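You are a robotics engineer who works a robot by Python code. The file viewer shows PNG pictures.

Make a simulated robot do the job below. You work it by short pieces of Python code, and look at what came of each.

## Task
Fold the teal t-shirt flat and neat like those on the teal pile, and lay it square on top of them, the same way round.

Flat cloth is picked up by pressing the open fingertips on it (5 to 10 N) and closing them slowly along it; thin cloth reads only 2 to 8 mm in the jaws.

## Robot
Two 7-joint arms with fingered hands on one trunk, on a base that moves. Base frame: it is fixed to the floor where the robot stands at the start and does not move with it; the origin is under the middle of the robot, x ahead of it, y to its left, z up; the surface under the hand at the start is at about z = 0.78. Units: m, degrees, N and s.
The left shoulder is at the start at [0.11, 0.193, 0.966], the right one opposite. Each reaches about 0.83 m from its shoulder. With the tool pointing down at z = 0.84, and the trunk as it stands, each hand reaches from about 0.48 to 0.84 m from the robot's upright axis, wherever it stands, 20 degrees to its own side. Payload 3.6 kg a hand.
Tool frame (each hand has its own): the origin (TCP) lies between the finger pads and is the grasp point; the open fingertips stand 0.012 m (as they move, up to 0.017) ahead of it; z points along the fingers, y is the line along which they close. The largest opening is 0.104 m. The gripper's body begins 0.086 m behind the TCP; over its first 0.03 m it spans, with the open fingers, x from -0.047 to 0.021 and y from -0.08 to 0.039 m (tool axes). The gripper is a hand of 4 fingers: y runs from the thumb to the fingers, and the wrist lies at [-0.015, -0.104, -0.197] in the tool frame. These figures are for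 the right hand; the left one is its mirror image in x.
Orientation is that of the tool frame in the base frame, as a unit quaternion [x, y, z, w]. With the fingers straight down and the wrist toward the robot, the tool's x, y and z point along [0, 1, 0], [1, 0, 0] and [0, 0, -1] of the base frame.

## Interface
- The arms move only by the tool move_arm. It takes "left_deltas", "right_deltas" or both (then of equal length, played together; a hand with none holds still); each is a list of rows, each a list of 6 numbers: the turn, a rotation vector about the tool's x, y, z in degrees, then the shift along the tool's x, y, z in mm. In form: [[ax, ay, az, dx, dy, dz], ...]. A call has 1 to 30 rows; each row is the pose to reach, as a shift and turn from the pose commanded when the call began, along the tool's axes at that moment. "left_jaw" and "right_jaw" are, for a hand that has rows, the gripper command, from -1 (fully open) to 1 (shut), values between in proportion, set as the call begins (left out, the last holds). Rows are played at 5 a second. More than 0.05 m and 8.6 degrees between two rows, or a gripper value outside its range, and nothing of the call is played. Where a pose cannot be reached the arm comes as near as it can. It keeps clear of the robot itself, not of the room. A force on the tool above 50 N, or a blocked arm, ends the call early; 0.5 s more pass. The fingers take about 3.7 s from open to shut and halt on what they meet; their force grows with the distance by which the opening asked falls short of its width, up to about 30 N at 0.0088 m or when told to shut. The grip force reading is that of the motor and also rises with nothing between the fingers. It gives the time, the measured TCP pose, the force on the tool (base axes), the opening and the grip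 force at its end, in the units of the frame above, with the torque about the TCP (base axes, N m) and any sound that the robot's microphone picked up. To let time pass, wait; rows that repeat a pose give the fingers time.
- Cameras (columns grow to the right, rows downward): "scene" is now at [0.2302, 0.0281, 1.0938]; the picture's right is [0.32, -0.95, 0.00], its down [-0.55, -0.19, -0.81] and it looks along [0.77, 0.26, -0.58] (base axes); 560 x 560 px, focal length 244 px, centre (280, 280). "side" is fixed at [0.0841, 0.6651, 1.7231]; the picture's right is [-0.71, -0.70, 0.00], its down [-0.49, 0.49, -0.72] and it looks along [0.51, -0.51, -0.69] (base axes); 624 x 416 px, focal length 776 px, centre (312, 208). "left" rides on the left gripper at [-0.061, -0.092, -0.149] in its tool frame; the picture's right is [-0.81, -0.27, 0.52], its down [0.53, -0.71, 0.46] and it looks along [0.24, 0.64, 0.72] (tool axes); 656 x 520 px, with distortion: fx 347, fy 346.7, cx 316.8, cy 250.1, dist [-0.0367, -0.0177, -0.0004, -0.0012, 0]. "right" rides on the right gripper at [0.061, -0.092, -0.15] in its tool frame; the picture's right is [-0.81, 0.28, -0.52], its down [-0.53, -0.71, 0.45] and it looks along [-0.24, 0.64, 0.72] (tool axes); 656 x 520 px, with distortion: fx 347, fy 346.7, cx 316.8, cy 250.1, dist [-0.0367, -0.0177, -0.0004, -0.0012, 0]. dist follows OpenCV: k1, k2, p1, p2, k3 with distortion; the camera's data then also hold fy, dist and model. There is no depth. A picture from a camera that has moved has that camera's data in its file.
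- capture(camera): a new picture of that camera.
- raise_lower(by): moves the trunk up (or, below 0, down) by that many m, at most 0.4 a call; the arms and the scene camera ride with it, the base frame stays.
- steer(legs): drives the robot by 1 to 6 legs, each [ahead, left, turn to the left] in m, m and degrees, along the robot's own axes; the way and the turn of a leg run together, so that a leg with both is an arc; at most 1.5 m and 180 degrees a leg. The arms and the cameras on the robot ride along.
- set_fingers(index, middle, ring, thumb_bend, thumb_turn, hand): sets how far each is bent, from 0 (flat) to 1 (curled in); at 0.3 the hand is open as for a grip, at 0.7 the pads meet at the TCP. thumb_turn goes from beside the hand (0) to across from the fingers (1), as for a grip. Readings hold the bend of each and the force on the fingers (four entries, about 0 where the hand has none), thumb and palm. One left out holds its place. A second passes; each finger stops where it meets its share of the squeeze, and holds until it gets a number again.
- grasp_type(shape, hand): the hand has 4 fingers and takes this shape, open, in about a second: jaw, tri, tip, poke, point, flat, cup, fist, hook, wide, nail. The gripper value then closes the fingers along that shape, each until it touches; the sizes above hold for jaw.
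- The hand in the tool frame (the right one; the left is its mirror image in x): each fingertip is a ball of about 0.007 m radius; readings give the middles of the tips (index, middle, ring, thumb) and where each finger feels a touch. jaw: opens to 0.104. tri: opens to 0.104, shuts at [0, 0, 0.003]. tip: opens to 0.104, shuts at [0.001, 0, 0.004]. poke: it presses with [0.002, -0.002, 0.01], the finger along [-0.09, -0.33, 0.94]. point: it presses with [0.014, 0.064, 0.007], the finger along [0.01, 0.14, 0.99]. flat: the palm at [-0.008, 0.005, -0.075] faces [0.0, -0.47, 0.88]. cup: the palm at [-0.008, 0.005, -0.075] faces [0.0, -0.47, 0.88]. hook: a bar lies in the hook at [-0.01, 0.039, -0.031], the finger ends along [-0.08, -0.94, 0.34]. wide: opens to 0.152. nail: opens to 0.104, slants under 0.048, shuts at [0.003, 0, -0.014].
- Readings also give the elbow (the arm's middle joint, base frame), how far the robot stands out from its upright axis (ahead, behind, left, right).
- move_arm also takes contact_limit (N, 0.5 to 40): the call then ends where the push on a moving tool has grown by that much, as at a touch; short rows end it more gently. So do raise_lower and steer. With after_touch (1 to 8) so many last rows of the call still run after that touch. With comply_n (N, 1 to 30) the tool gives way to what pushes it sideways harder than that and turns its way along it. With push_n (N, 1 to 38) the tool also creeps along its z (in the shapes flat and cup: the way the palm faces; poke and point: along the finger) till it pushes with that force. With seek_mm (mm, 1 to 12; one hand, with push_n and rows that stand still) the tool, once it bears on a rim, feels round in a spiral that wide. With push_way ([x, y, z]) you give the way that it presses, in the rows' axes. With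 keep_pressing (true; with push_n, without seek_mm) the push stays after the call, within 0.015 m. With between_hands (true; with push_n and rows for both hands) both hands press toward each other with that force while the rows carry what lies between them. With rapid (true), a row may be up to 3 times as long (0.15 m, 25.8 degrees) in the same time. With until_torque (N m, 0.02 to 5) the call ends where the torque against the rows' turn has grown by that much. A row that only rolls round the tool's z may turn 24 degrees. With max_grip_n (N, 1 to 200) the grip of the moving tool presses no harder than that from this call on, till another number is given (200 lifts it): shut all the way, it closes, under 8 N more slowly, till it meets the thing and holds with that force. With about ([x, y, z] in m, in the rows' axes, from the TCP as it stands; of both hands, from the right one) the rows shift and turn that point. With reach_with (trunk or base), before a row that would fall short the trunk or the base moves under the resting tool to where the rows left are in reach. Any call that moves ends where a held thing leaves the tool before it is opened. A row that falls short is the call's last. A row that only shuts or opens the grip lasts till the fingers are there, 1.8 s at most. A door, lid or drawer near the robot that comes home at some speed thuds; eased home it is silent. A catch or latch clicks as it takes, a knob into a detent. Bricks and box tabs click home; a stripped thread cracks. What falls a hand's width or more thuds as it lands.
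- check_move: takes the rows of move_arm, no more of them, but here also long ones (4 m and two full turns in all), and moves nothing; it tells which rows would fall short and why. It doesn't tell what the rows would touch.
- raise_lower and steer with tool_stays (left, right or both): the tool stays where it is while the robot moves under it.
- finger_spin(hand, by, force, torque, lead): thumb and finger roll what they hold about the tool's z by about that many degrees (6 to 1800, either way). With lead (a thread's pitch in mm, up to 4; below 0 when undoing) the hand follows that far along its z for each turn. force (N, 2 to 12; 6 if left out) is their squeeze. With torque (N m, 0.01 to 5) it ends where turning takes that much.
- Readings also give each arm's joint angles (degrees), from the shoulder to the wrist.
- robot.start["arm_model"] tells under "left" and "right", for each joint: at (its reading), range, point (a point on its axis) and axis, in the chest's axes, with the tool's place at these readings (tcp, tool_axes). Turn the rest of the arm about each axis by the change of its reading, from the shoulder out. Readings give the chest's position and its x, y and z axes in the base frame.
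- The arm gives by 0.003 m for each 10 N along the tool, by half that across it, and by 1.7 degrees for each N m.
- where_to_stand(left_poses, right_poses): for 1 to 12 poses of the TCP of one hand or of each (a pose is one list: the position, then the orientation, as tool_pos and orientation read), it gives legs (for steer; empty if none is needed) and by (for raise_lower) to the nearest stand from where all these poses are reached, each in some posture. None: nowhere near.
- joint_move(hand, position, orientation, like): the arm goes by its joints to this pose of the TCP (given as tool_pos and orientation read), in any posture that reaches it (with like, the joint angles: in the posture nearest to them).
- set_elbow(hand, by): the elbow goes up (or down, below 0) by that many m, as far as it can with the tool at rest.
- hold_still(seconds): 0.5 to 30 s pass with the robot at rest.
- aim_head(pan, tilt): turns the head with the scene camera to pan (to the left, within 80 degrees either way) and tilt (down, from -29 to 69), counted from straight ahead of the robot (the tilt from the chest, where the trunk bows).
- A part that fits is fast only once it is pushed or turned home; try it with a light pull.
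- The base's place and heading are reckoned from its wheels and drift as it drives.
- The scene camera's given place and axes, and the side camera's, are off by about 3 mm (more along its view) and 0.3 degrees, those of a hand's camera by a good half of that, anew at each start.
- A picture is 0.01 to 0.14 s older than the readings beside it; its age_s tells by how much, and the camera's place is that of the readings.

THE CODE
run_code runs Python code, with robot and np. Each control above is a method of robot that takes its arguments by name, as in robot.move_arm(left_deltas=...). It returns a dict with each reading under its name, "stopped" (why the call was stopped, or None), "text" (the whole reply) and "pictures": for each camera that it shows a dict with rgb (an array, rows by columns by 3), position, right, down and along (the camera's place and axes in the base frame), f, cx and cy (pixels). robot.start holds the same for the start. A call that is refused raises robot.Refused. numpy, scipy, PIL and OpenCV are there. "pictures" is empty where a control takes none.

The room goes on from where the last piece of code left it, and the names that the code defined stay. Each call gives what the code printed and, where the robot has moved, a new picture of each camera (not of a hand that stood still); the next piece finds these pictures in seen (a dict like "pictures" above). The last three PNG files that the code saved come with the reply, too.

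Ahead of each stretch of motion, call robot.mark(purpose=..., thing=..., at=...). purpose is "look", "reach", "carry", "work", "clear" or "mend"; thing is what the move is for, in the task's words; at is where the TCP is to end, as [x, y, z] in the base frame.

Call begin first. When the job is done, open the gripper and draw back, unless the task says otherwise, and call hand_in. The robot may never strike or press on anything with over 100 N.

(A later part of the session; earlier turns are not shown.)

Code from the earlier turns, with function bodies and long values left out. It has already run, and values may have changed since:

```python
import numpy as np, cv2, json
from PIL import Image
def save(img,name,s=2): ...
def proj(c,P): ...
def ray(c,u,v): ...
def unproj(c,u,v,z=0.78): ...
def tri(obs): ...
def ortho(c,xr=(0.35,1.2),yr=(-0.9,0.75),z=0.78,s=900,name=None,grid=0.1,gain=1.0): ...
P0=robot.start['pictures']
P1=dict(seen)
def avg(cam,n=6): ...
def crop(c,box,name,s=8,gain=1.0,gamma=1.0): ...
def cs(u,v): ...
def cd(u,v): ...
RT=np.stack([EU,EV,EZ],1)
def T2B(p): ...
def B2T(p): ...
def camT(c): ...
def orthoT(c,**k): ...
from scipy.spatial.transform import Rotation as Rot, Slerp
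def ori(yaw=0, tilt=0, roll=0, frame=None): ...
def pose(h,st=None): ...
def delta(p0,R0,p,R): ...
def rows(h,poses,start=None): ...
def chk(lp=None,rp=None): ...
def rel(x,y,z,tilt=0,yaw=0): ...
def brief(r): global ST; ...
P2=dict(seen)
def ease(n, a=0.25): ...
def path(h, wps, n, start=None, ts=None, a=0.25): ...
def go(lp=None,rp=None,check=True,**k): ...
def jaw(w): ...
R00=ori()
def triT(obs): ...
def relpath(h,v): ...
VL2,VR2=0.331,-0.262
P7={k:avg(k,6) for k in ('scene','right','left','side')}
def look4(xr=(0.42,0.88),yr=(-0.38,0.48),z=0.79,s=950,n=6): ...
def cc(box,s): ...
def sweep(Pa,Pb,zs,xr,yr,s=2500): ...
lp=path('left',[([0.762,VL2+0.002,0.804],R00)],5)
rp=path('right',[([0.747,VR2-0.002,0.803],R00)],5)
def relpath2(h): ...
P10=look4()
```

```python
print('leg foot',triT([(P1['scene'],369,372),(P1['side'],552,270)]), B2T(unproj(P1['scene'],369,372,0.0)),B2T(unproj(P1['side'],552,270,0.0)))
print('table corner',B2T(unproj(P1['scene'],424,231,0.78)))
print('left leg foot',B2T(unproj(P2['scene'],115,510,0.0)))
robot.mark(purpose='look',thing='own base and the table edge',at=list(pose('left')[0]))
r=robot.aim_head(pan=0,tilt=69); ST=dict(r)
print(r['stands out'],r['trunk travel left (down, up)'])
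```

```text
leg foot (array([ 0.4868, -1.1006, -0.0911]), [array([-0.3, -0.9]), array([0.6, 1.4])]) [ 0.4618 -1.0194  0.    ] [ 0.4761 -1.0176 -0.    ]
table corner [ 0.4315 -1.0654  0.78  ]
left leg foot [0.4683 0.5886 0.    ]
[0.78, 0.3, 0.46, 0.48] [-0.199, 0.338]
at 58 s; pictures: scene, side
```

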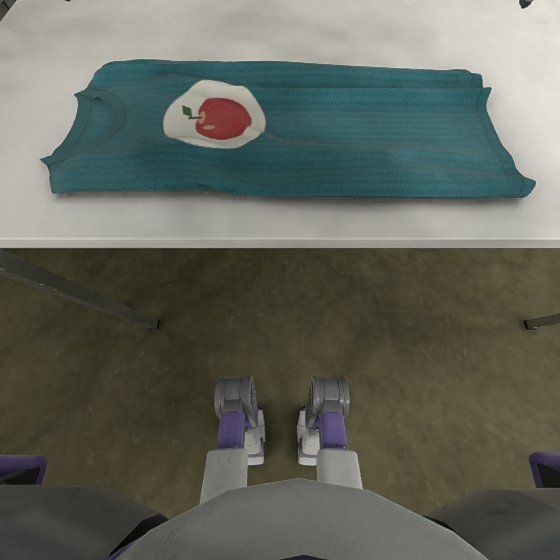

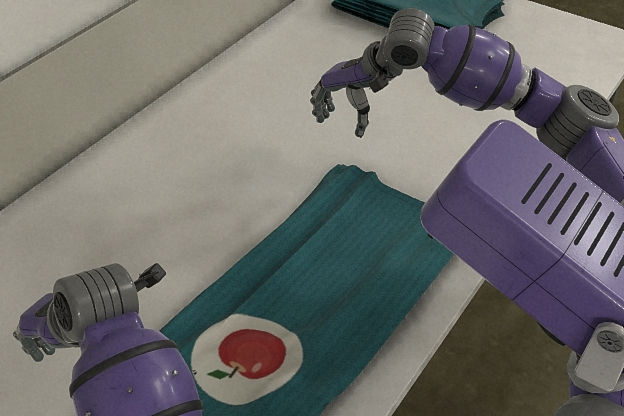

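```python
PD=dict(seen); c=PD['scene']
print('cam',B2T(c['position']),RT.T@c['along'])
ch=np.array(ST['chest position']); CA=np.array(ST['chest axes']); print(CA)
for nm,u,v in (('chest sil',285,480),('chest sil L',200,503),('knee L',235,377),('knee outer L',215,385),('knee outer R',351,385),('thigh top',225,450),('toe',258,409)):
    d=ray(c,u,v)
    print(nm,[ (z,B2T(unproj(c,u,v,z))[:2].round(3).tolist()) for z in (0.95,0.85,0.78,0.6,0.45,0.35,0.0)])
for z in (1.0,0.95,0.9,0.85,0.8,0.75):
    p=unproj(c,285,480,z); print(z,(CA@(p-ch)).round(3),(CA.T@(p-ch)).round(3))
crop(c,(0,330,560,560),'c1.png',2.8,1.3)
orthoT(c,xr=(0.42,0.88),yr=(-0.38,0.48),z=0.79,s=1700,grid=0.05,gain=1.5,name='ortho.png')
```

```text
cam [0.2716 0.0464 1.0545] [ 0.3638 -0.0006 -0.9315]
[[ 0.7585  0.1368 -0.6372]
 [-0.1776  0.9841  0.    ]
 [ 0.6271  0.1131  0.7707]]
chest sil [(0.95, [0.238, 0.045]), (0.85, [0.205, 0.043]), (0.78, [0.182, 0.042]), (0.6, [0.124, 0.039]), (0.45, [0.075, 0.037]), (0.35, [0.042, 0.035]), (0.0, [-0.072, 0.029])]
chest sil L [(0.95, [0.231, 0.074]), (0.85, [0.193, 0.1]), (0.78, [0.166, 0.118]), (0.6, [0.096, 0.165]), (0.45, [0.038, 0.204]), (0.35, [-0.0, 0.23]), (0.0, [-0.136, 0.321])]
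knee L [(0.95, [0.271, 0.064]), (0.85, [0.27, 0.081]), (0.78, [0.27, 0.093]), (0.6, [0.269, 0.124]), (0.45, [0.268, 0.15]), (0.35, [0.267, 0.167]), (0.0, [0.265, 0.227])]
knee outer L [(0.95, [0.268, 0.072]), (0.85, [0.265, 0.097]), (0.78, [0.262, 0.114]), (0.6, [0.256, 0.158]), (0.45, [0.251, 0.195]), (0.35, [0.247, 0.219]), (0.0, [0.236, 0.305])]
knee outer R [(0.95, [0.268, 0.018]), (0.85, [0.264, -0.008]), (0.78, [0.262, -0.027]), (0.6, [0.256, -0.075]), (0.45, [0.25, -0.115]), (0.35, [0.247, -0.142]), (0.0, [0.235, -0.236])]
thigh top [(0.95, [0.246, 0.066]), (0.85, [0.222, 0.085]), (0.78, [0.205, 0.099]), (0.6, [0.162, 0.133]), (0.45, [0.126, 0.162]), (0.35, [0.102, 0.181]), (0.0, [0.017, 0.248])]
toe [(0.95, [0.26, 0.055]), (0.85, [0.248, 0.063]), (0.78, [0.24, 0.068]), (0.6, [0.219, 0.083]), (0.45, [0.202, 0.095]), (0.35, [0.191, 0.103]), (0.0, [0.15, 0.131])]
1.0 [ 0.058 -0.001  0.072] [ 0.077  0.029 -0.043]
0.95 [ 0.077 -0.002  0.023] [ 0.034  0.018 -0.071]
0.9 [ 0.097 -0.003 -0.026] [-0.009  0.006 -0.1  ]
0.85 [ 0.116 -0.003 -0.074] [-0.051 -0.005 -0.128]
0.8 [ 0.135 -0.004 -0.123] [-0.094 -0.017 -0.156]
0.75 [ 0.155 -0.005 -0.172] [-0.137 -0.028 -0.185]
at 58 s; pictures: c1.png, ortho.png
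```

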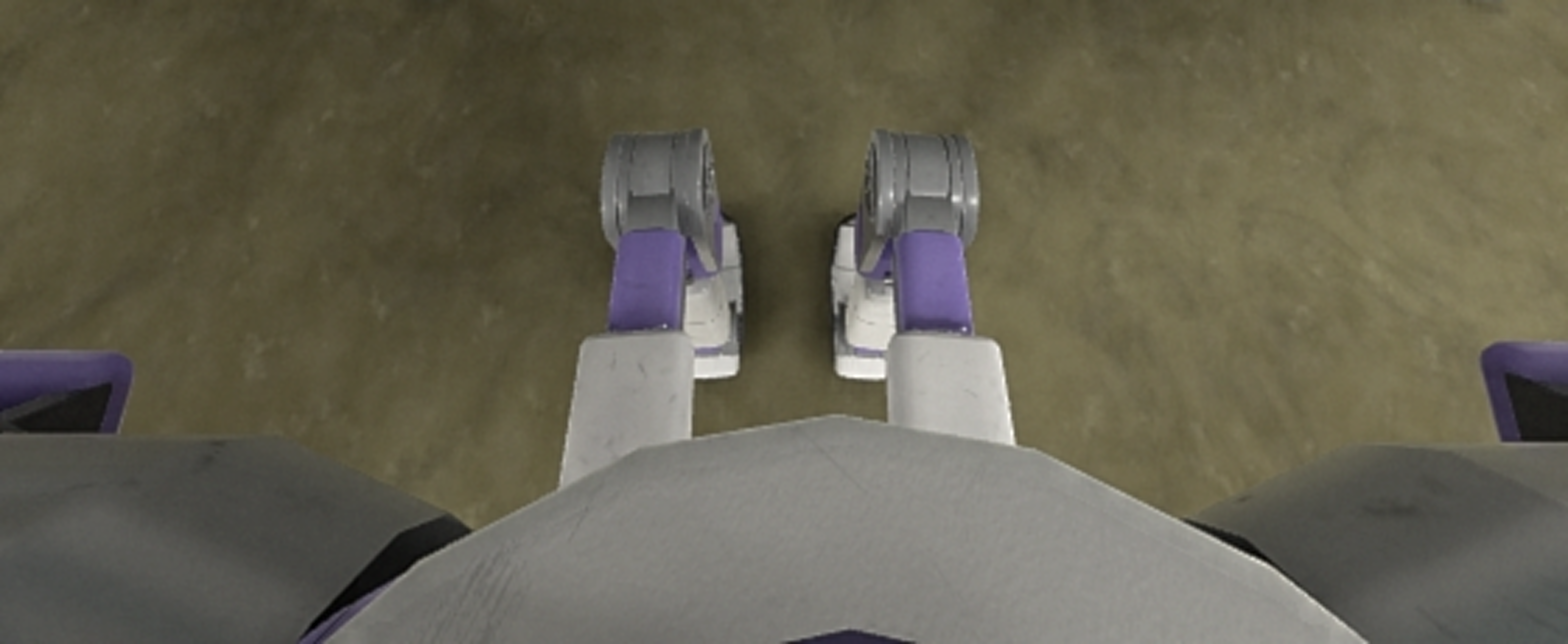

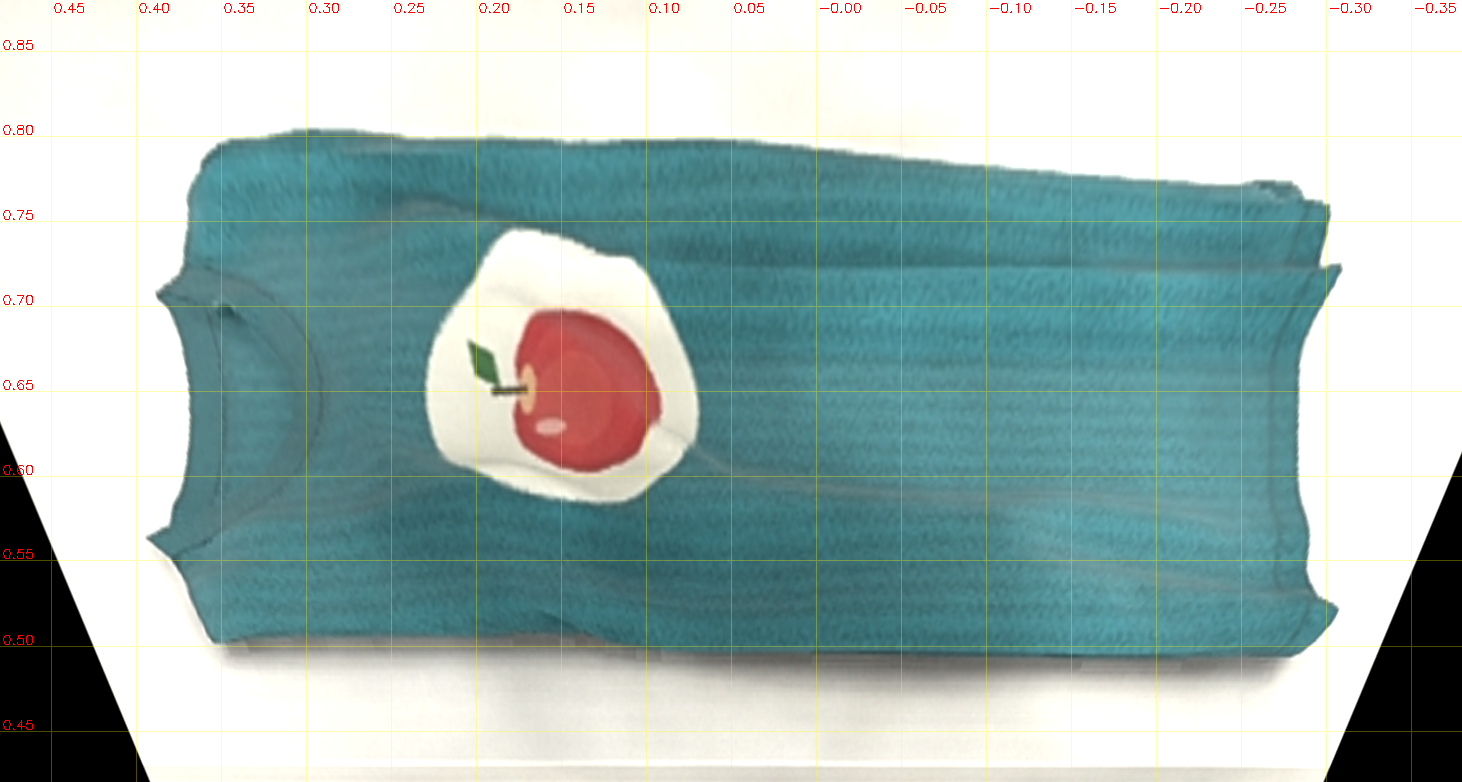

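```python
def stance_now():
    ch=B2T(ST['chest position']); ya=RT.T@np.array(ST['chest axes'])[1]; h=np.degrees(np.arctan2(-ya[0],ya[1]))
    b=ST['robot x, y, heading']; bb=B2T([b[0],b[1],0]); return bb[0],bb[1],b[2]-10.3
def Rz(d): return Rot.from_euler('z',d,degrees=True).as_matrix()
def remap(S,poses):
    N=stance_now(); M=Rz(N[2]-S[2]); out=[]
    for p,R in poses:
        q=M@(np.array(p,float)-[S[0],S[1],0])+[N[0],N[1],0]; out.append((T2B(q),M@R))
    return out
import re
def chkS(S,lp,rp,full=False):
    t=chk(remap(S,lp) if lp else None,remap(S,rp) if rp else None)
    L=[l for l in t.split('\n') if 'fingertips' not in l]
    return ' | '.join(l if full else re.sub(r'; (no clear|the last pose|with reach_with|another).*','',l)[:190] for l in L)
def pair(mid,z,yaw,tilt,half=0.0975,dl=0,dr=0):
    d=Rz(yaw)@[0,half,0]; m=np.array([mid[0],mid[1],z])
    return (m+d,ori(yaw+dl,tilt)),(m-d,ori(yaw+dr,tilt))
def seq(items,**k):
    ps=[pair(*i,**k) for i in items]; return [p[0] for p in ps],[p[1] for p in ps]
items=[((0.64,0.035),0.88,-90,0),((0.64,0.035),0.795,-90,0),((0.64,0.135),0.89,-90,5),((0.64,0.23),0.99,-90,10),((0.64,0.26),1.08,-90,15),((0.64,0.26),1.16,-90,20)]
for S in [(0.067,0.043,0),(0.07,0.2,-10),(0.10,0.30,-20),(0.10,0.30,-30),(0.12,0.36,-30),(0.14,0.38,-40),(0.10,0.36,-45),(0.16,0.42,-45)]:
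    print(S,chkS(S,*seq(items)))
```

```text
(0.067, 0.043, 0) left hand would fall short: row 4, 5, 6 (row 4: the arm is stretched; short by 0.046 m and 2.0 degrees | right hand would fall short: row 4, 5, 6 (row 4: joint 2, 6 at its end (1 is at the shoulder); short by 0.135 m and 6.0 degrees
(0.07, 0.2, -10) left hand would fall short: row 5, 6 (row 5: the arm is stretched; short by 0.005 m and 0.0 degrees | right hand would fall short: row 4, 5, 6 (row 4: the arm would meet the robot's body; short by 0.138 m and 6.0 degrees
(0.1, 0.3, -20) right hand would fall short: row 3, 4, 5, 6 (row 3: the arm would meet the robot's body; short by 0.016 m and 1.0 degrees
(0.1, 0.3, -30) right hand would fall short: row 3, 4, 5, 6 (row 3: the arm would meet the robot's body; short by 0.029 m and 1.0 degrees
(0.12, 0.36, -30) right hand would fall short: row 3, 4, 5, 6 (row 3: the arm would meet the robot's body; short by 0.017 m and 1.0 degrees
(0.14, 0.38, -40) right hand would fall short: row 3, 4, 5, 6 (row 3: the arm would meet the robot's body; short by 0.033 m and 1.0 degrees
(0.1, 0.36, -45) right hand would fall short: row 3, 4, 5, 6 (row 3: the arm would meet the robot's body; short by 0.019 m and 1.0 degrees
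(0.16, 0.42, -45) right hand would fall short: row 3, 4, 5, 6 (row 3: the arm would meet the robot's body; short by 0.023 m and 1.0 degrees
at 58 s; pictures: scene, side
```

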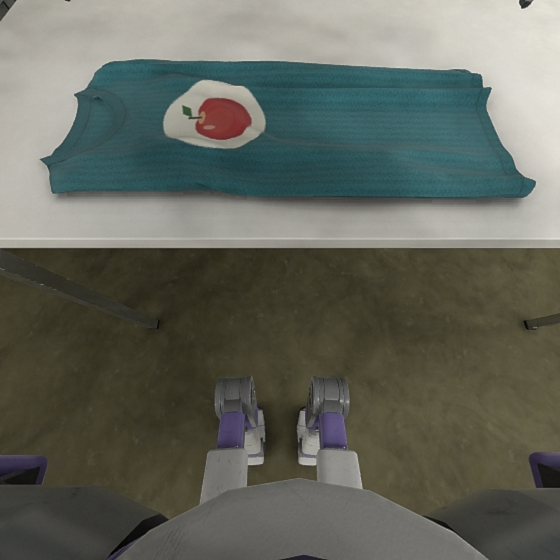

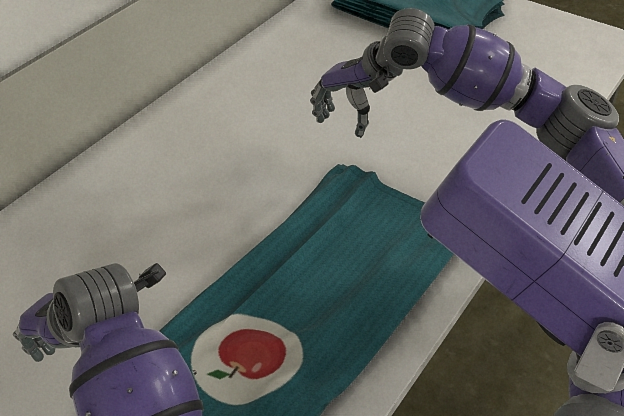

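```python
robot.mark(purpose='look',thing='teal t-shirt',at=list(pose('left')[0]))
r=robot.aim_head(pan=0,tilt=32); ST=dict(r)
for S in [(0.067,0.043,0),(0.07,0.2,-10),(0.07,0.30,-10),(0.10,0.30,-20),(0.07,0.35,-20),(0.10,0.36,-30),(0.10,0.36,-45)]:
    print(S,chkS(S,*seq(items)))
def P7q(ps): return [list(map(float,T2B(p)))+list(map(float,Rot.from_matrix(R).as_quat())) for p,R in ps]
l,rr=seq(items[1:])
print(robot.where_to_stand(left_poses=P7q(l),right_poses=P7q(rr))['text'])
```

```text
(0.067, 0.043, 0) left hand would fall short: row 4, 5, 6 (row 4: the arm is stretched; short by 0.046 m and 2.0 degrees | right hand would fall short: row 4, 5, 6 (row 4: joint 2, 6 at its end (1 is at the shoulder); short by 0.135 m and 6.0 degrees
(0.07, 0.2, -10) left hand would fall short: row 5, 6 (row 5: the arm is stretched; short by 0.005 m and 0.0 degrees | right hand would fall short: row 4, 5, 6 (row 4: joint 1, 6 at its end (1 is at the shoulder); short by 0.097 m and 4.0 degrees
(0.07, 0.3, -10) left hand would fall short: row 1, 2, 3, 5, 6 (row 1: the arm is stretched; short by 0.064 m and 12.0 degrees | right hand would fall short: row 4, 5, 6 (row 4: joint 1, 6 at its end (1 is at the shoulder); short by 0.088 m and 4.0 degrees
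(0.1, 0.3, -20) right hand would fall short: row 4, 5, 6 (row 4: joint 1, 6 at its end (1 is at the shoulder); short by 0.087 m and 4.0 degrees
(0.07, 0.35, -20) left hand would fall short: row 1, 2, 6 (row 1: the arm is stretched; short by 0.047 m and 9.0 degrees | right hand would fall short: row 4, 5, 6 (row 4: joint 1, 6 at its end (1 is at the shoulder); short by 0.067 m and 3.0 degrees
(0.1, 0.36, -30) right hand would fall short: row 4, 5, 6 (row 4: joint 1, 6 at its end (1 is at the shoulder); short by 0.066 m and 3.0 degrees
(0.1, 0.36, -45) right hand would fall short: row 4, 5, 6 (row 4: joint 2, 6 at its end (1 is at the shoulder); short by 0.101 m and 3.0 degrees
legs: [[0.3, 0.075, 0.0], [0.0, 0.0, 30.0]]
by: 0.3
at 60 s; pictures: scene, side
```

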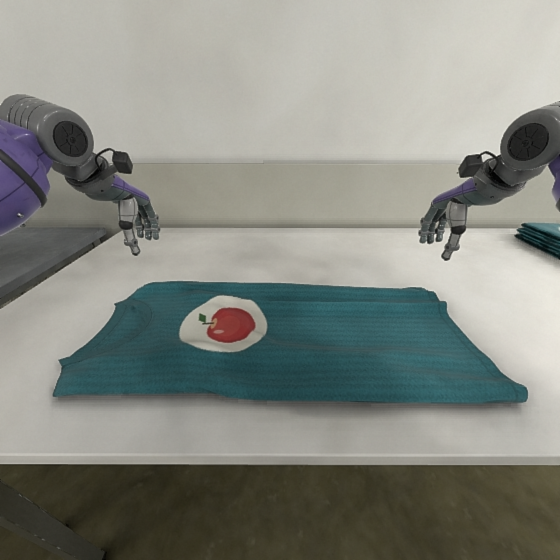

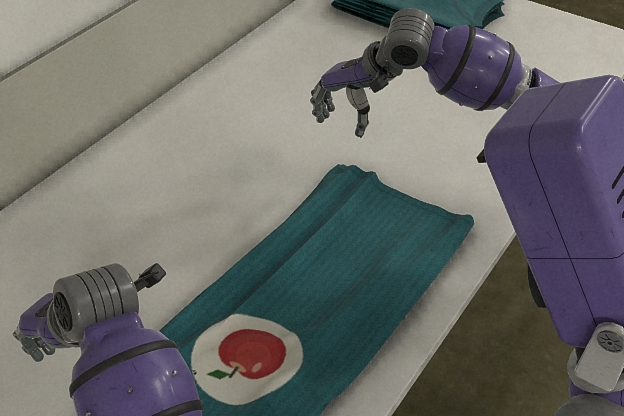

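```python
from scipy.optimize import least_squares
AM=robot.start['arm_model']
def fk(h,q):
    m=AM[h]; R=np.eye(3); t=np.zeros(3); pts=[]
    for i in range(7):
        p=np.array(m['point'][i]); a=np.array(m['axis'][i]); a=a/np.linalg.norm(a)
        pts.append(R@p+t)
        Ri=Rot.from_rotvec(a*np.radians(q[i]-m['at'][i])).as_matrix()
        t=R@(p-Ri@p)+t; R=R@Ri
    return R@np.array(m['tcp'])+t, R@np.array(m['tool_axes']).T, pts
CH=np.array(ST['chest position']);CR=np.array(ST['chest axes']).T
for h in ('left','right'):
    p,R,pts=fk(h,ST[h+'_joint angles']); print(h,CH+CR@p-pose(h)[0],np.abs(CR@R-pose(h)[1]).max(),CH+CR@pts[3],ST[h+'_elbow'])
N=stance_now(); print(N)
# probe: for high targets, which trunk move is named, and how far ahead can the wrist be
for z,tl in ((1.15,0),(1.3,30),(1.45,50),(1.6,70)):
    out=[]
    for x in np.arange(0.56,0.9,0.02):
        t=chk([(T2B([N[0]+x,N[1]+0.178,z]),ori(0,tl))],None).split('\n')[0]
        m=re.search(r'trunk moved by (-?[\d.]+)',t)
        out.append('%.2f:%s'%(x,'ok' if 'every row' in t else (m.group(1) if m else ('other' if 'another posture' in t else 'X'))))
    print(z,tl,out)
```

```text
left [ 0.0001 -0.0002 -0.0007] 0.0029263322029643717 [0.3354 0.5058 0.9837] [0.335, 0.506, 0.984]
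right [-0.     -0.0002  0.0003] 0.000993626000684194 [ 0.4585 -0.2896  0.9917] [0.459, -0.289, 0.992]
(np.float64(0.06726623499992998), np.float64(0.04296502797548486), 0.1999999999999993)
1.15 0 ['0.56:ok', '0.58:ok', '0.60:ok', '0.62:ok', '0.64:ok', '0.66:ok', '0.68:ok', '0.70:0.05', '0.72:0.1', '0.74:0.15', '0.76:0.15', '0.78:0.15', '0.80:X', '0.82:X', '0.84:0.15', '0.86:0.15', '0.88:0.15']
1.3 30 ['0.56:ok', '0.58:ok', '0.60:ok', '0.62:ok', '0.64:ok', '0.66:ok', '0.68:ok', '0.70:ok', '0.72:0.15', '0.74:0.15', '0.76:0.2', '0.78:0.15', '0.80:0.2', '0.82:0.15', '0.84:0.15', '0.86:0.3', '0.88:0.15']
1.45 50 ['0.56:0.05', '0.58:0.05', '0.60:0.05', '0.62:0.1', '0.64:0.1', '0.66:0.1', '0.68:0.15', '0.70:0.15', '0.72:0.2', '0.74:0.2', '0.76:0.25', '0.78:0.2', '0.80:0.25', '0.82:0.3', '0.84:0.3', '0.86:0.3', '0.88:0.15']
1.6 70 ['0.56:0.1', '0.58:0.15', '0.60:0.15', '0.62:0.15', '0.64:0.2', '0.66:0.2', '0.68:0.2', '0.70:0.25', '0.72:0.3', '0.74:0.2', '0.76:0.25', '0.78:0.3', '0.80:0.3', '0.82:0.3', '0.84:0.3', '0.86:0.3', '0.88:0.3']
at 60 s; pictures: scene, side
```

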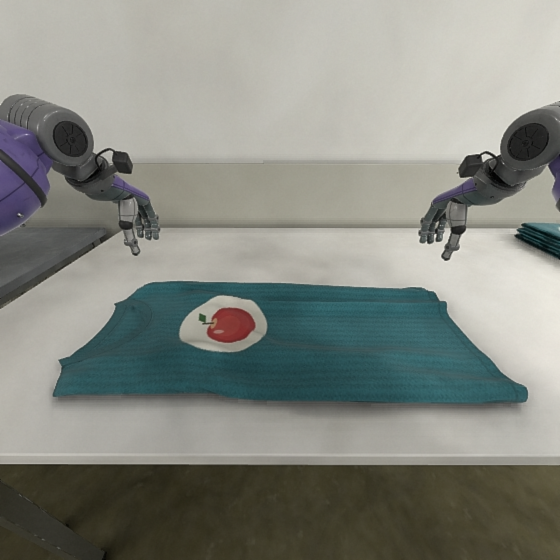

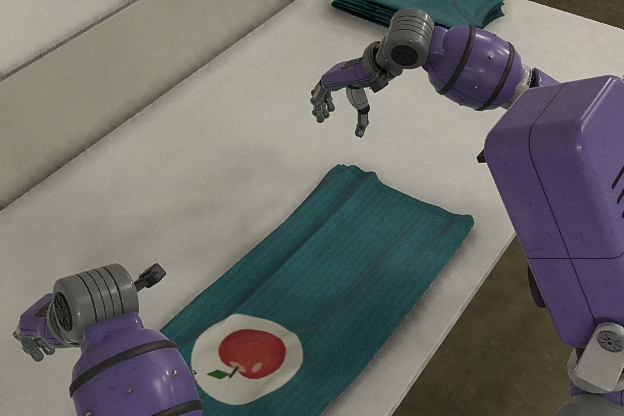

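```python
def chestH(S,x,z,pitch):
    M=RT@Rz(S[2]); return T2B([S[0],S[1],0])+M@[x,0,z], M@Rot.from_euler('y',pitch,degrees=True).as_matrix()
def chkC(S,tr,lp,rp,full=False):
    c,R=chestH(S,*tr); c0=np.array(ST['chest position']);R0=np.array(ST['chest axes']).T
    U,_,Vt=np.linalg.svd(R0); R0=U@Vt
    f=lambda ps:[(c0+R0@R.T@(T2B(p)-c),R0@R.T@Q) for p,Q in ps]
    t=chk(f(lp) if lp else None,f(rp) if rp else None)
    L=[l for l in t.split('\n') if 'fingertips' not in l]
    return ' | '.join(l if full else re.sub(r'; (no clear|the last pose|with reach_with|another).*','',l).replace(' (1 is at the shoulder)','').replace('would fall short','X')[:190] for l in L)
items=[((0.64,0.035),0.88,-90,0),((0.64,0.035),0.795,-90,0),((0.64,0.145),0.88,-90,0),((0.64,0.26),0.97,-90,0),((0.64,0.33),1.06,-90,0),((0.64,0.33),1.16,-90,0)]
for tr in [(0.06,1.18,27),(0.03,1.28,15)]:
  print(tr)
  for S in [(0.15,0.15,0),(0.18,0.25,0),(0.22,0.28,0),(0.15,0.25,-15),(0.18,0.33,-15),(0.15,0.33,-30),(0.18,0.40,-30)]:
    print(S,chkC(S,tr,*seq(items)))
```

```text
(0.06, 1.18, 27)
(0.15, 0.15, 0) right hand X: row 1, 2, 3, 4, 5, 6 (row 1: joint 6, 7 at its end; short by 0.05 m and 9.0 degrees
(0.18, 0.25, 0) right hand X: row 1, 2, 3, 4, 5, 6 (row 1: joint 6, 7 at its end; short by 0.025 m and 5.0 degrees
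(0.22, 0.28, 0) right hand X: row 1, 2, 3, 4, 5, 6 (row 1: joint 6, 7 at its end; short by 0.036 m and 7.0 degrees
(0.15, 0.25, -15) right hand X: row 3, 4, 5, 6 (row 3: joint 6, 7 at its end; short by 0.035 m and 0.0 degrees
(0.18, 0.33, -15) right hand X: row 3, 4, 5, 6 (row 3: joint 6, 7 at its end; short by 0.02 m and 0.0 degrees
(0.15, 0.33, -30) right hand X: row 5, 6 (row 5: the arm would meet the robot's body; short by 0.1 m and 0.0 degrees
(0.18, 0.4, -30) every row is in reach
(0.03, 1.28, 15)
(0.15, 0.15, 0) left hand X: row 1, 2, 3 (row 1: the arm is stretched; short by 0.027 m and 3.0 degrees | right hand X: row 3, 4, 5, 6 (row 3: joint 6, 7 at its end; short by 0.047 m and 0.0 degrees
(0.18, 0.25, 0) left hand X: row 1, 2, 3 (row 1: the arm is stretched; short by 0.045 m and 5.0 degrees | right hand X: row 3, 4, 5, 6 (row 3: joint 6, 7 at its end; short by 0.052 m and 0.0 degrees
(0.22, 0.28, 0) left hand X: row 1, 2, 3 (row 1: joint 2 at its end; short by 0.022 m and 3.0 degrees | right hand X: row 3, 4, 5, 6 (row 3: joint 6, 7 at its end; short by 0.071 m and 0.0 degrees
(0.15, 0.25, -15) left hand X: row 1, 2, 3 (row 1: the arm is stretched; short by 0.012 m and 1.0 degrees | right hand X: row 5, 6 (row 5: joint 2, 6 at its end; short by 0.054 m and 0.0 degrees
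(0.18, 0.33, -15) left hand X: row 1, 2, 3 (row 1: the arm is stretched; short by 0.039 m and 4.0 degrees | right hand X: row 4, 5, 6 (row 4: joint 6, 7 at its end; short by 0.058 m and 0.0 degrees
(0.15, 0.33, -30) left hand X: row 2, 3 (row 2: the arm is stretched; short by 0.085 m and 0.0 degrees | right hand X: row 5, 6 (row 5: joint 2, 6 at its end; short by 0.067 m and 0.0 degrees
(0.18, 0.4, -30) left hand X: row 1, 2, 3 (row 1: the arm is stretched; short by 0.031 m and 3.0 degrees
at 60 s; pictures: scene, side
```

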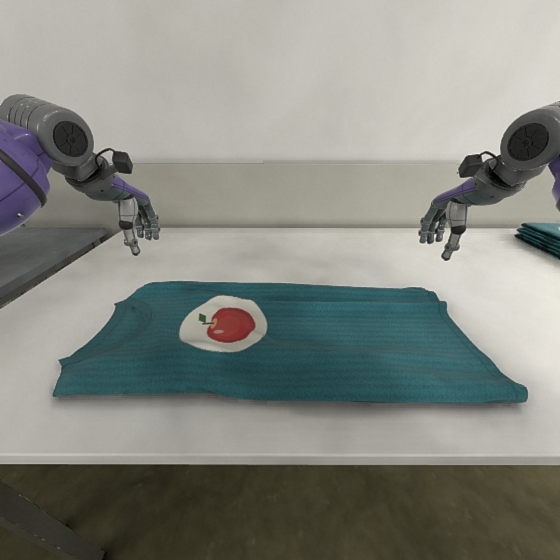

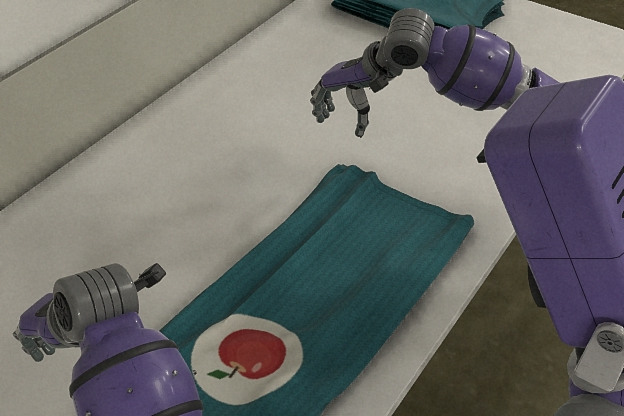

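```python
for half in (0.03,0.06,0.08,0.0975):
    print(half,chkS((0.067,0.043,0),*seq([((0.64,0.035),0.88,-90,0),((0.64,0.035),0.795,-90,0)],half=half),full=False))
def run_case(S,step,dl=0,dr=0,half=0.0975):
    it1=[((0.64,0.035),0.88,-90,0),((0.64,0.035),0.795,-90,0),((0.64,0.135),0.89,-90,0)]
    # after the sidestep the same table poses appear shifted by -step
    it2=[((0.64,0.135+0.18-step),0.89,-90,0),((0.635,0.29-step),0.97,-80,5),((0.63,0.25-step),1.06,-60,18),((0.63,0.21-step),1.14,-40,30),((0.64,0.15-step),1.19,-15,38),((0.65,0.10-step),1.20,0,40)]
    return chkS(S,*seq(it1+it2,dl=dl,dr=dr,half=half))
for S in [(0.067,0.043,0),(0.067,0.12,0),(0.07,0.15,-8),(0.08,0.2,-15),(0.06,0.2,-15)]:
    for dr in (0,15):
        print(S,dr,run_case(S,0.18,dr=dr))
print('blue box',B2T(unproj(P0['scene'],22,233,0.78)),B2T(unproj(P2['left'],146,498,0.78)),B2T(unproj(P2['left'],146,410,0.78)))
```

```text
0.03 left hand would fall short: row 1 (row 1: the arm would meet the other arm; short by 0.043 m and 12.0 degrees | right hand would fall short: row 1 (row 1: the arm would meet the other arm; short by 0.041 m and 11.0 degrees
0.06 left hand would fall short: row 1, 2 (row 1: the arm would meet the other arm; short by 0.014 m and 4.0 degrees | right hand would fall short: row 1, 2 (row 1: the arm would meet the other arm; short by 0.011 m and 3.0 degrees
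0.08 left hand would fall short: row 1, 2 (row 1: the arm would meet the other arm; short by 0.013 m and 4.0 degrees | right hand would fall short: row 1, 2 (row 1: the arm would meet the other arm; short by 0.011 m and 3.0 degrees
0.0975 every row is in reach
(0.067, 0.043, 0) 0 right hand would fall short: row 5, 6, 7, 8, 9 (row 5: joint 1, 6 at its end (1 is at the shoulder); short by 0.051 m and 7.0 degrees
(0.067, 0.043, 0) 15 left hand would fall short: row 9 (row 9: the arm would meet the other arm; short by 0.024 m and 7.0 degrees | right hand would fall short: row 3, 4, 5, 6, 7, 8, 9 (row 3: the arm would meet the other arm; short by 0.052 m and 0.0 degrees
(0.067, 0.12, 0) 0 left hand would fall short: row 1, 2, 9 (row 1: the arm would meet the other arm; short by 0.014 m and 3.0 degrees | right hand would fall short: row 2, 5, 6, 7, 8, 9 (row 2: the arm would meet the other arm; short by 0.076 m and 0.0 degrees
(0.067, 0.12, 0) 15 left hand would fall short: row 1, 9 (row 1: the arm is stretched; short by 0.009 m and 2.0 degrees | right hand would fall short: row 3, 5, 6, 7, 8, 9 (row 3: the arm would meet the other arm; short by 0.004 m and 0.0 degrees
(0.07, 0.15, -8) 0 left hand would fall short: row 9 (row 9: the arm would meet the other arm; short by 0.042 m and 13.0 degrees | right hand would fall short: row 5, 6, 7, 8, 9 (row 5: joint 1, 6 at its end (1 is at the shoulder); short by 0.038 m and 5.0 degrees
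(0.07, 0.15, -8) 15 right hand would fall short: row 5, 6, 7, 8 (row 5: joint 1, 6 at its end (1 is at the shoulder); short by 0.013 m and 1.0 degrees
(0.08, 0.2, -15) 0 left hand would fall short: row 9 (row 9: the arm would meet the other arm; short by 0.032 m and 10.0 degrees | right hand would fall short: row 5, 6, 7, 8, 9 (row 5: joint 1, 6 at its end (1 is at the shoulder); short by 0.029 m and 4.0 degrees
(0.08, 0.2, -15) 15 right hand would fall short: row 6, 7, 8 (row 6: joint 1, 6 at its end (1 is at the shoulder); short by 0.107 m and 22.0 degrees
(0.06, 0.2, -15) 0 left hand would fall short: row 9 (row 9: the arm would meet the other arm; short by 0.05 m and 16.0 degrees | right hand would fall short: row 5, 6, 7, 8, 9 (row 5: joint 1, 6 at its end (1 is at the shoulder); short by 0.02 m and 2.0 degrees
(0.06, 0.2, -15) 15 right hand would fall short: row 6 (row 6: joint 1, 6 at its end (1 is at the shoulder); short by 0.078 m and 16.0 degrees
blue box [0.7874 0.8521 0.78  ] [0.5512 0.8493 0.78  ] [0.6946 0.8515 0.78  ]
at 60 s; pictures: scene, side
```

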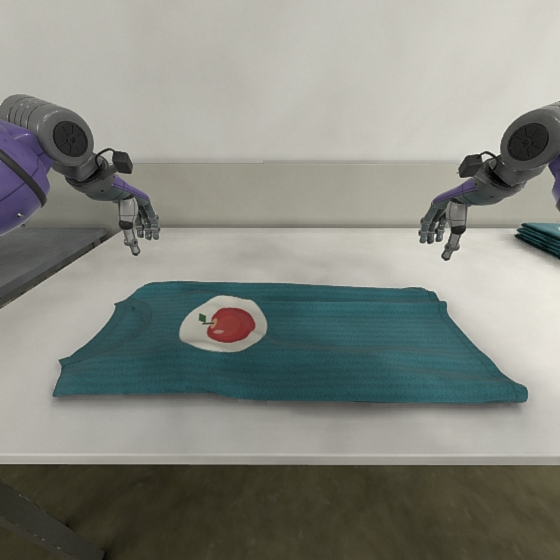

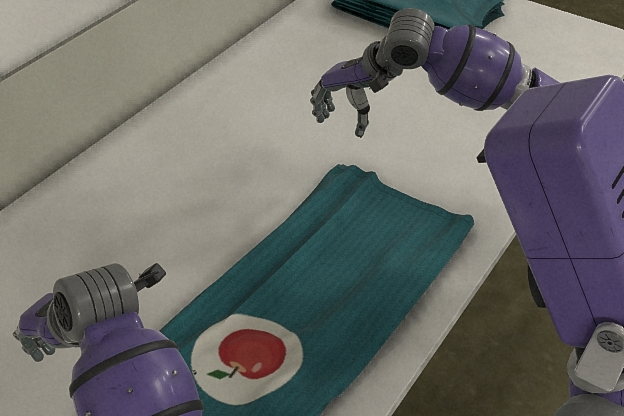

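```python
import itertools, time
def chkSeq(steps,full=False):
    c0=np.array(ST['chest position']);R0=np.array(ST['chest axes']).T
    U,_,Vt=np.linalg.svd(R0); R0=U@Vt
    lp=[];rp=[]
    for S,tr,(l,r_) in steps:
        c,R=chestH(S,*tr)
        lp.append((c0+R0@R.T@(T2B(l[0])-c),R0@R.T@l[1])); rp.append((c0+R0@R.T@(T2B(r_[0])-c),R0@R.T@r_[1]))
    t=chk(lp,rp)
    L=[l for l in t.split('\n') if 'fingertips' not in l]
    return ' | '.join(l if full else re.sub(r'; (no clear|the last pose|with reach_with|another).*','',l).replace(' (1 is at the shoulder)','').replace(' hand would fall short','').replace('the arm would meet','hit').replace(' degrees','')[:150] for l in L)
def pair2(mid,z,yaw,tilt,half=0.1,dl=0,dr=0,rl=0,rr=0):
    # dl,dr: own yaw of each hand; rl,rr: wrist leaned outward; tilt about the fold line
    d=Rz(yaw)@[0,half,0]; m=np.array([mid[0],mid[1],z])
    F=RT@Rz(yaw)@Rot.from_euler('y',-tilt,degrees=True).as_matrix()
    return (m+d,ori(dl,0,-rl,F)),(m-d,ori(dr,0,rr,F))
T0=(0.096,0.981,39.6); T1=(0.06,1.18,27)
def case(S,step=0.18,**k):
    S2=(S[0],S[1]+step,S[2]); v1=0.135+step
    fw=np.array([np.cos(np.radians(S[2])),np.sin(np.radians(S[2]))])
    end=np.array(S2[:2])+0.56*fw
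    st=[(S,T0,pair2((0.64,0.035),0.86,-90,0,**k)),(S,T0,pair2((0.64,0.035),0.795,-90,0,**k)),(S,T0,pair2((0.64,0.135),0.89,-90,0,**k)),
        (S2,T1,pair2((0.64,v1),1.09,-90,0,**k)),(S2,T1,pair2((0.64,v1-0.04),1.16,-75,5,**k)),(S2,T1,pair2((0.65,v1-0.08),1.2,-45,15,**k)),(S2,T1,pair2((0.66,v1-0.13),1.21,S[2],20,**k))]
    return chkSeq(st)
t0=time.time()
for S in [(0.067,0.043,0),(0.11,0.10,0),(0.11,0.15,-8),(0.10,0.2,-15),(0.13,0.22,-15),(0.10,0.26,-22),(0.13,0.26,-22)]:
    for k in (dict(dr=0,rr=8,rl=4),dict(dr=15,rr=8,rl=4,dl=0),dict(dr=10,rr=8,rl=0,dl=-10)):
        print(S,k,case(S,**k))
print(time.time()-t0)
```

```text
(0.067, 0.043, 0) {'dr': 0, 'rr': 8, 'rl': 4} left: row 1, 3, 4, 5 (row 1: hit the other arm; short by 0.006 m and 2.0 | right: row 2, 3 (row 2: hit the other arm; short by 0.065 m and 0.0
(0.067, 0.043, 0) {'dr': 15, 'rr': 8, 'rl': 4, 'dl': 0} left: row 1, 3, 4, 5 (row 1: hit the other arm; short by 0.003 m and 1.0 | right: row 3 (row 3: hit the other arm; short by 0.055 m and 0.0
(0.067, 0.043, 0) {'dr': 10, 'rr': 8, 'rl': 0, 'dl': -10} left: row 1, 2, 3, 4, 5 (row 1: hit the other arm; short by 0.01 m and 3.0 | right: row 1, 2 (row 1: hit the other arm; short by 0.01 m and 2.0
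(0.11, 0.1, 0) {'dr': 0, 'rr': 8, 'rl': 4} right: row 1, 2, 3, 4 (row 1: joint 1, 7 at its end; short by 0.028 m and 7.0
(0.11, 0.1, 0) {'dr': 15, 'rr': 8, 'rl': 4, 'dl': 0} right: row 2, 3 (row 2: joint 1, 7 at its end; short by 0.055 m and 1.0
(0.11, 0.1, 0) {'dr': 10, 'rr': 8, 'rl': 0, 'dl': -10} right: row 1, 2, 3 (row 1: joint 1, 7 at its end; short by 0.011 m and 2.0
(0.11, 0.15, -8) {'dr': 0, 'rr': 8, 'rl': 4} right: row 1, 2, 3 (row 1: joint 1, 7 at its end; short by 0.008 m and 2.0
(0.11, 0.15, -8) {'dr': 15, 'rr': 8, 'rl': 4, 'dl': 0} every row is in reach
(0.11, 0.15, -8) {'dr': 10, 'rr': 8, 'rl': 0, 'dl': -10} right: row 2 (row 2: joint 1, 7 at its end; short by 0.012 m and 0.0
(0.1, 0.2, -15) {'dr': 0, 'rr': 8, 'rl': 4} every row is in reach
(0.1, 0.2, -15) {'dr': 15, 'rr': 8, 'rl': 4, 'dl': 0} every row is in reach
(0.1, 0.2, -15) {'dr': 10, 'rr': 8, 'rl': 0, 'dl': -10} every row is in reach
(0.13, 0.22, -15) {'dr': 0, 'rr': 8, 'rl': 4} right: row 2, 3 (row 2: joint 1, 7 at its end; short by 0.022 m and 0.0
(0.13, 0.22, -15) {'dr': 15, 'rr': 8, 'rl': 4, 'dl': 0} every row is in reach
(0.13, 0.22, -15) {'dr': 10, 'rr': 8, 'rl': 0, 'dl': -10} every row is in reach
(0.1, 0.26, -22) {'dr': 0, 'rr': 8, 'rl': 4} every row is in reach
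(0.1, 0.26, -22) {'dr': 15, 'rr': 8, 'rl': 4, 'dl': 0} every row is in reach
(0.1, 0.26, -22) {'dr': 10, 'rr': 8, 'rl': 0, 'dl': -10} every row is in reach
(0.13, 0.26, -22) {'dr': 0, 'rr': 8, 'rl': 4} every row is in reach
(0.13, 0.26, -22) {'dr': 15, 'rr': 8, 'rl': 4, 'dl': 0} every row is in reach
(0.13, 0.26, -22) {'dr': 10, 'rr': 8, 'rl': 0, 'dl': -10} every row is in reach
16.951039791107178
at 60 s; pictures: scene, side
```

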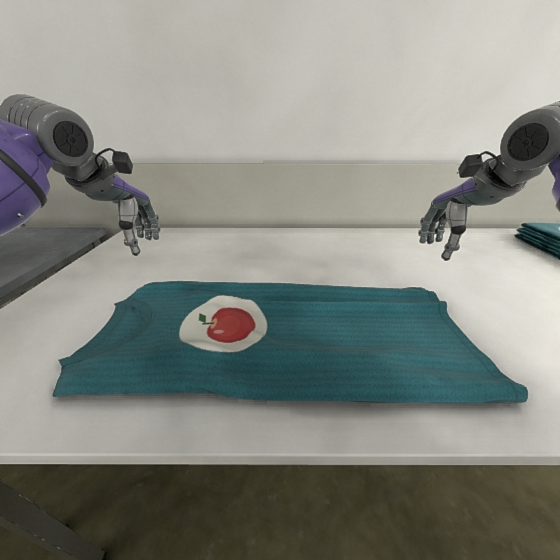

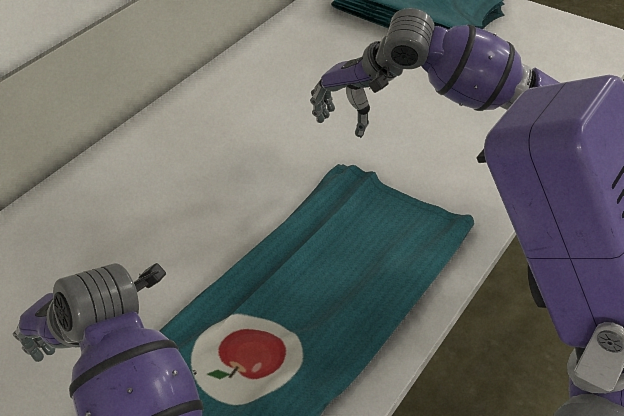

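```python
o=[orthoT(c,xr=(0.0,1.2),yr=(0.2,1.3),z=0.78,s=600,grid=0.1,gain=1.5) for c in (P7['left'],P2['left'],P0['scene'],PD['scene'])]
Image.fromarray(np.vstack([np.hstack(o[:2]),np.hstack(o[2:])])).save('ortho.png')
```

```text
at 60 s; pictures: ortho.png
```

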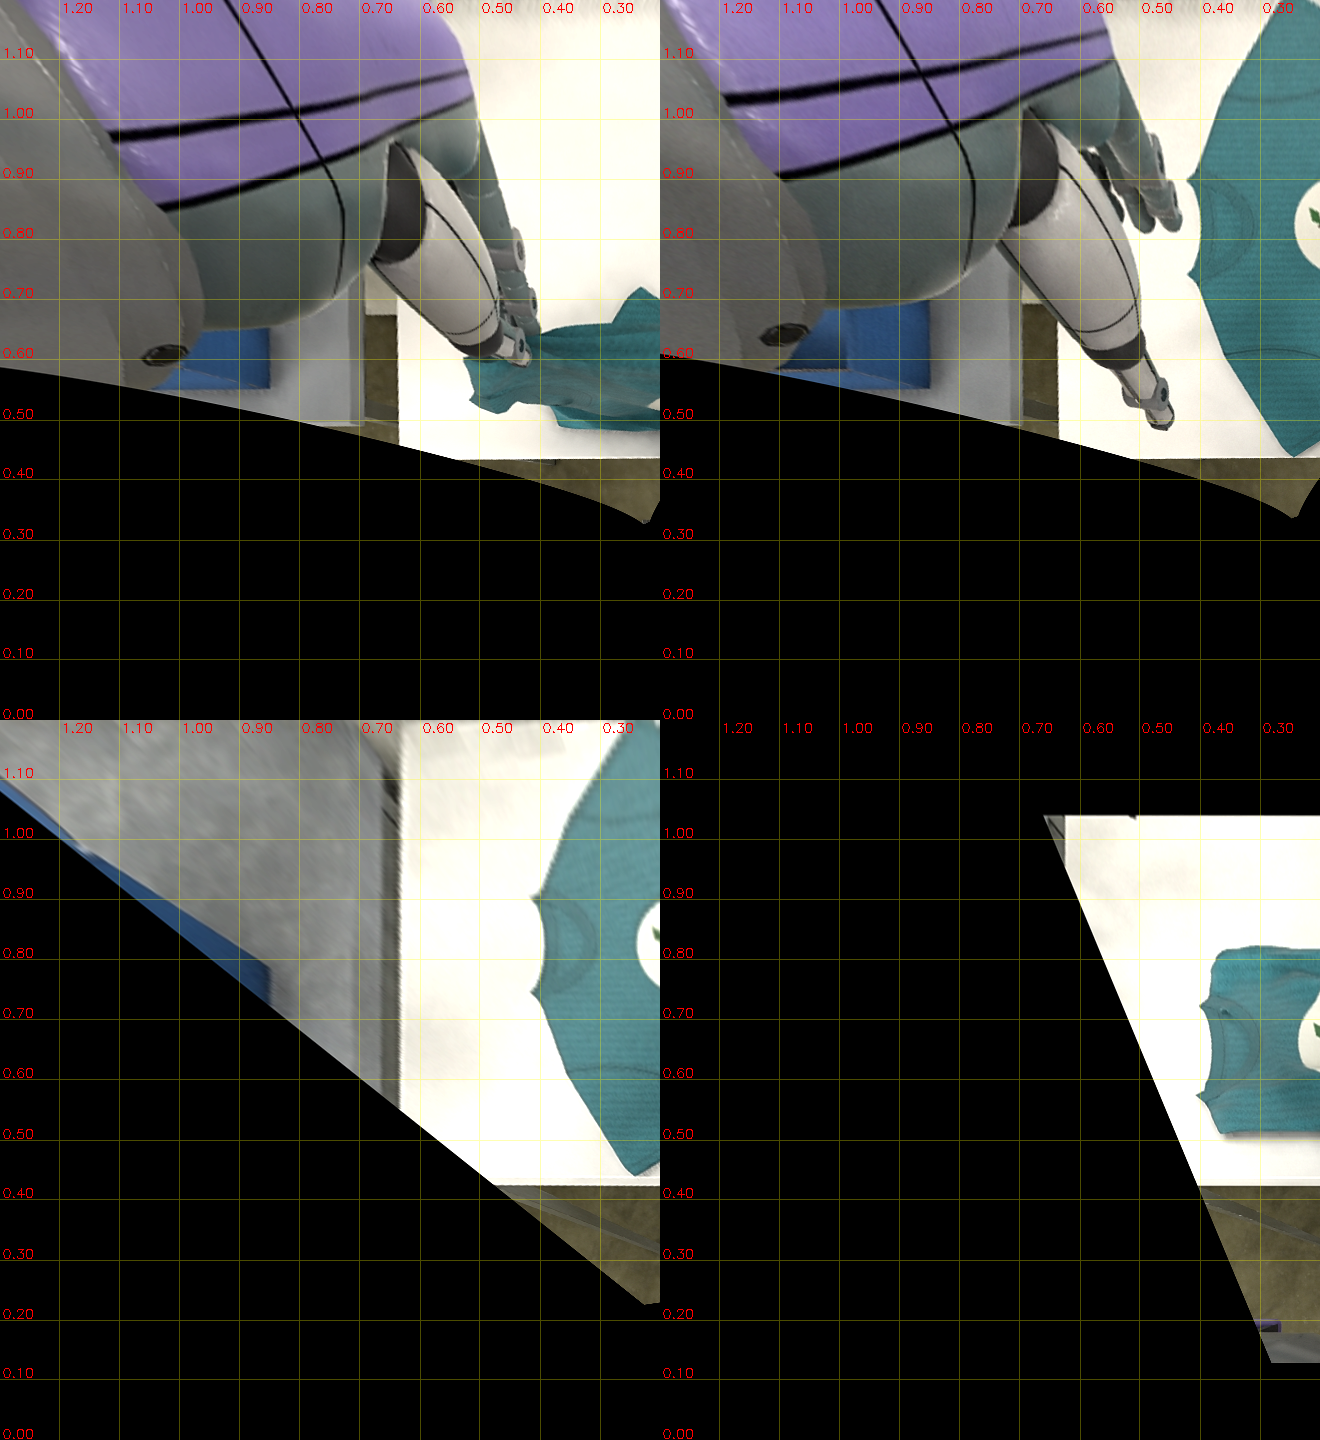

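```python
def leg_to(u,v,h,N=None):
    N=N or stance_now(); th=h-N[2]; d=Rz(-N[2]-th/2)@[u-N[0],v-N[1],0]
    k=np.sinc(np.radians(th)/2/np.pi)
    return [float(d[0]/k),float(d[1]/k),float(th)]
robot.mark(purpose='reach',thing='teal t-shirt, middle line',at=list(T2B([0.74,0.035,0.80])))
lg=leg_to(0.11,0.26,-22); print(lg)
r=robot.steer(legs=[lg]); brief(r)
P11=look4()
```

```text
[0.0009282643915999854, 0.22258990216026905, -22.2]
t 62.4 stopped None
left T [0.8751 0.2669 0.9008] zT [ 0.  0. -1.] yT [ 0.93 -0.38  0.  ] F [-0.3 -0.2  0. ] w 0.0597 g 0.2 ff [0.1, 0.1, 0.1, 0.1, 0.0, 0.1]
    q [130.4, 44.4, -65.4, 71.7, 66.7, -80.2, 23.8] elbowT [0.585 0.497 0.984]
right T [ 0.6377 -0.2819  0.8989] zT [ 0.  0. -1.] yT [ 0.93 -0.37  0.  ] F [ 0.2 -0.   0. ] w 0.0595 g 0.2 ff [0.0, 0.1, 0.0, 0.0, 0.0, 0.0]
    q [133.1, 49.8, -71.0, 75.1, 71.5, -77.2, 23.5] elbowT [ 0.264 -0.241  0.992]
baseT [0.113 0.267] -21.8 chest [0.2   0.23  0.981]
at 62 s; pictures: scene, right, left, side, ortho.png
```

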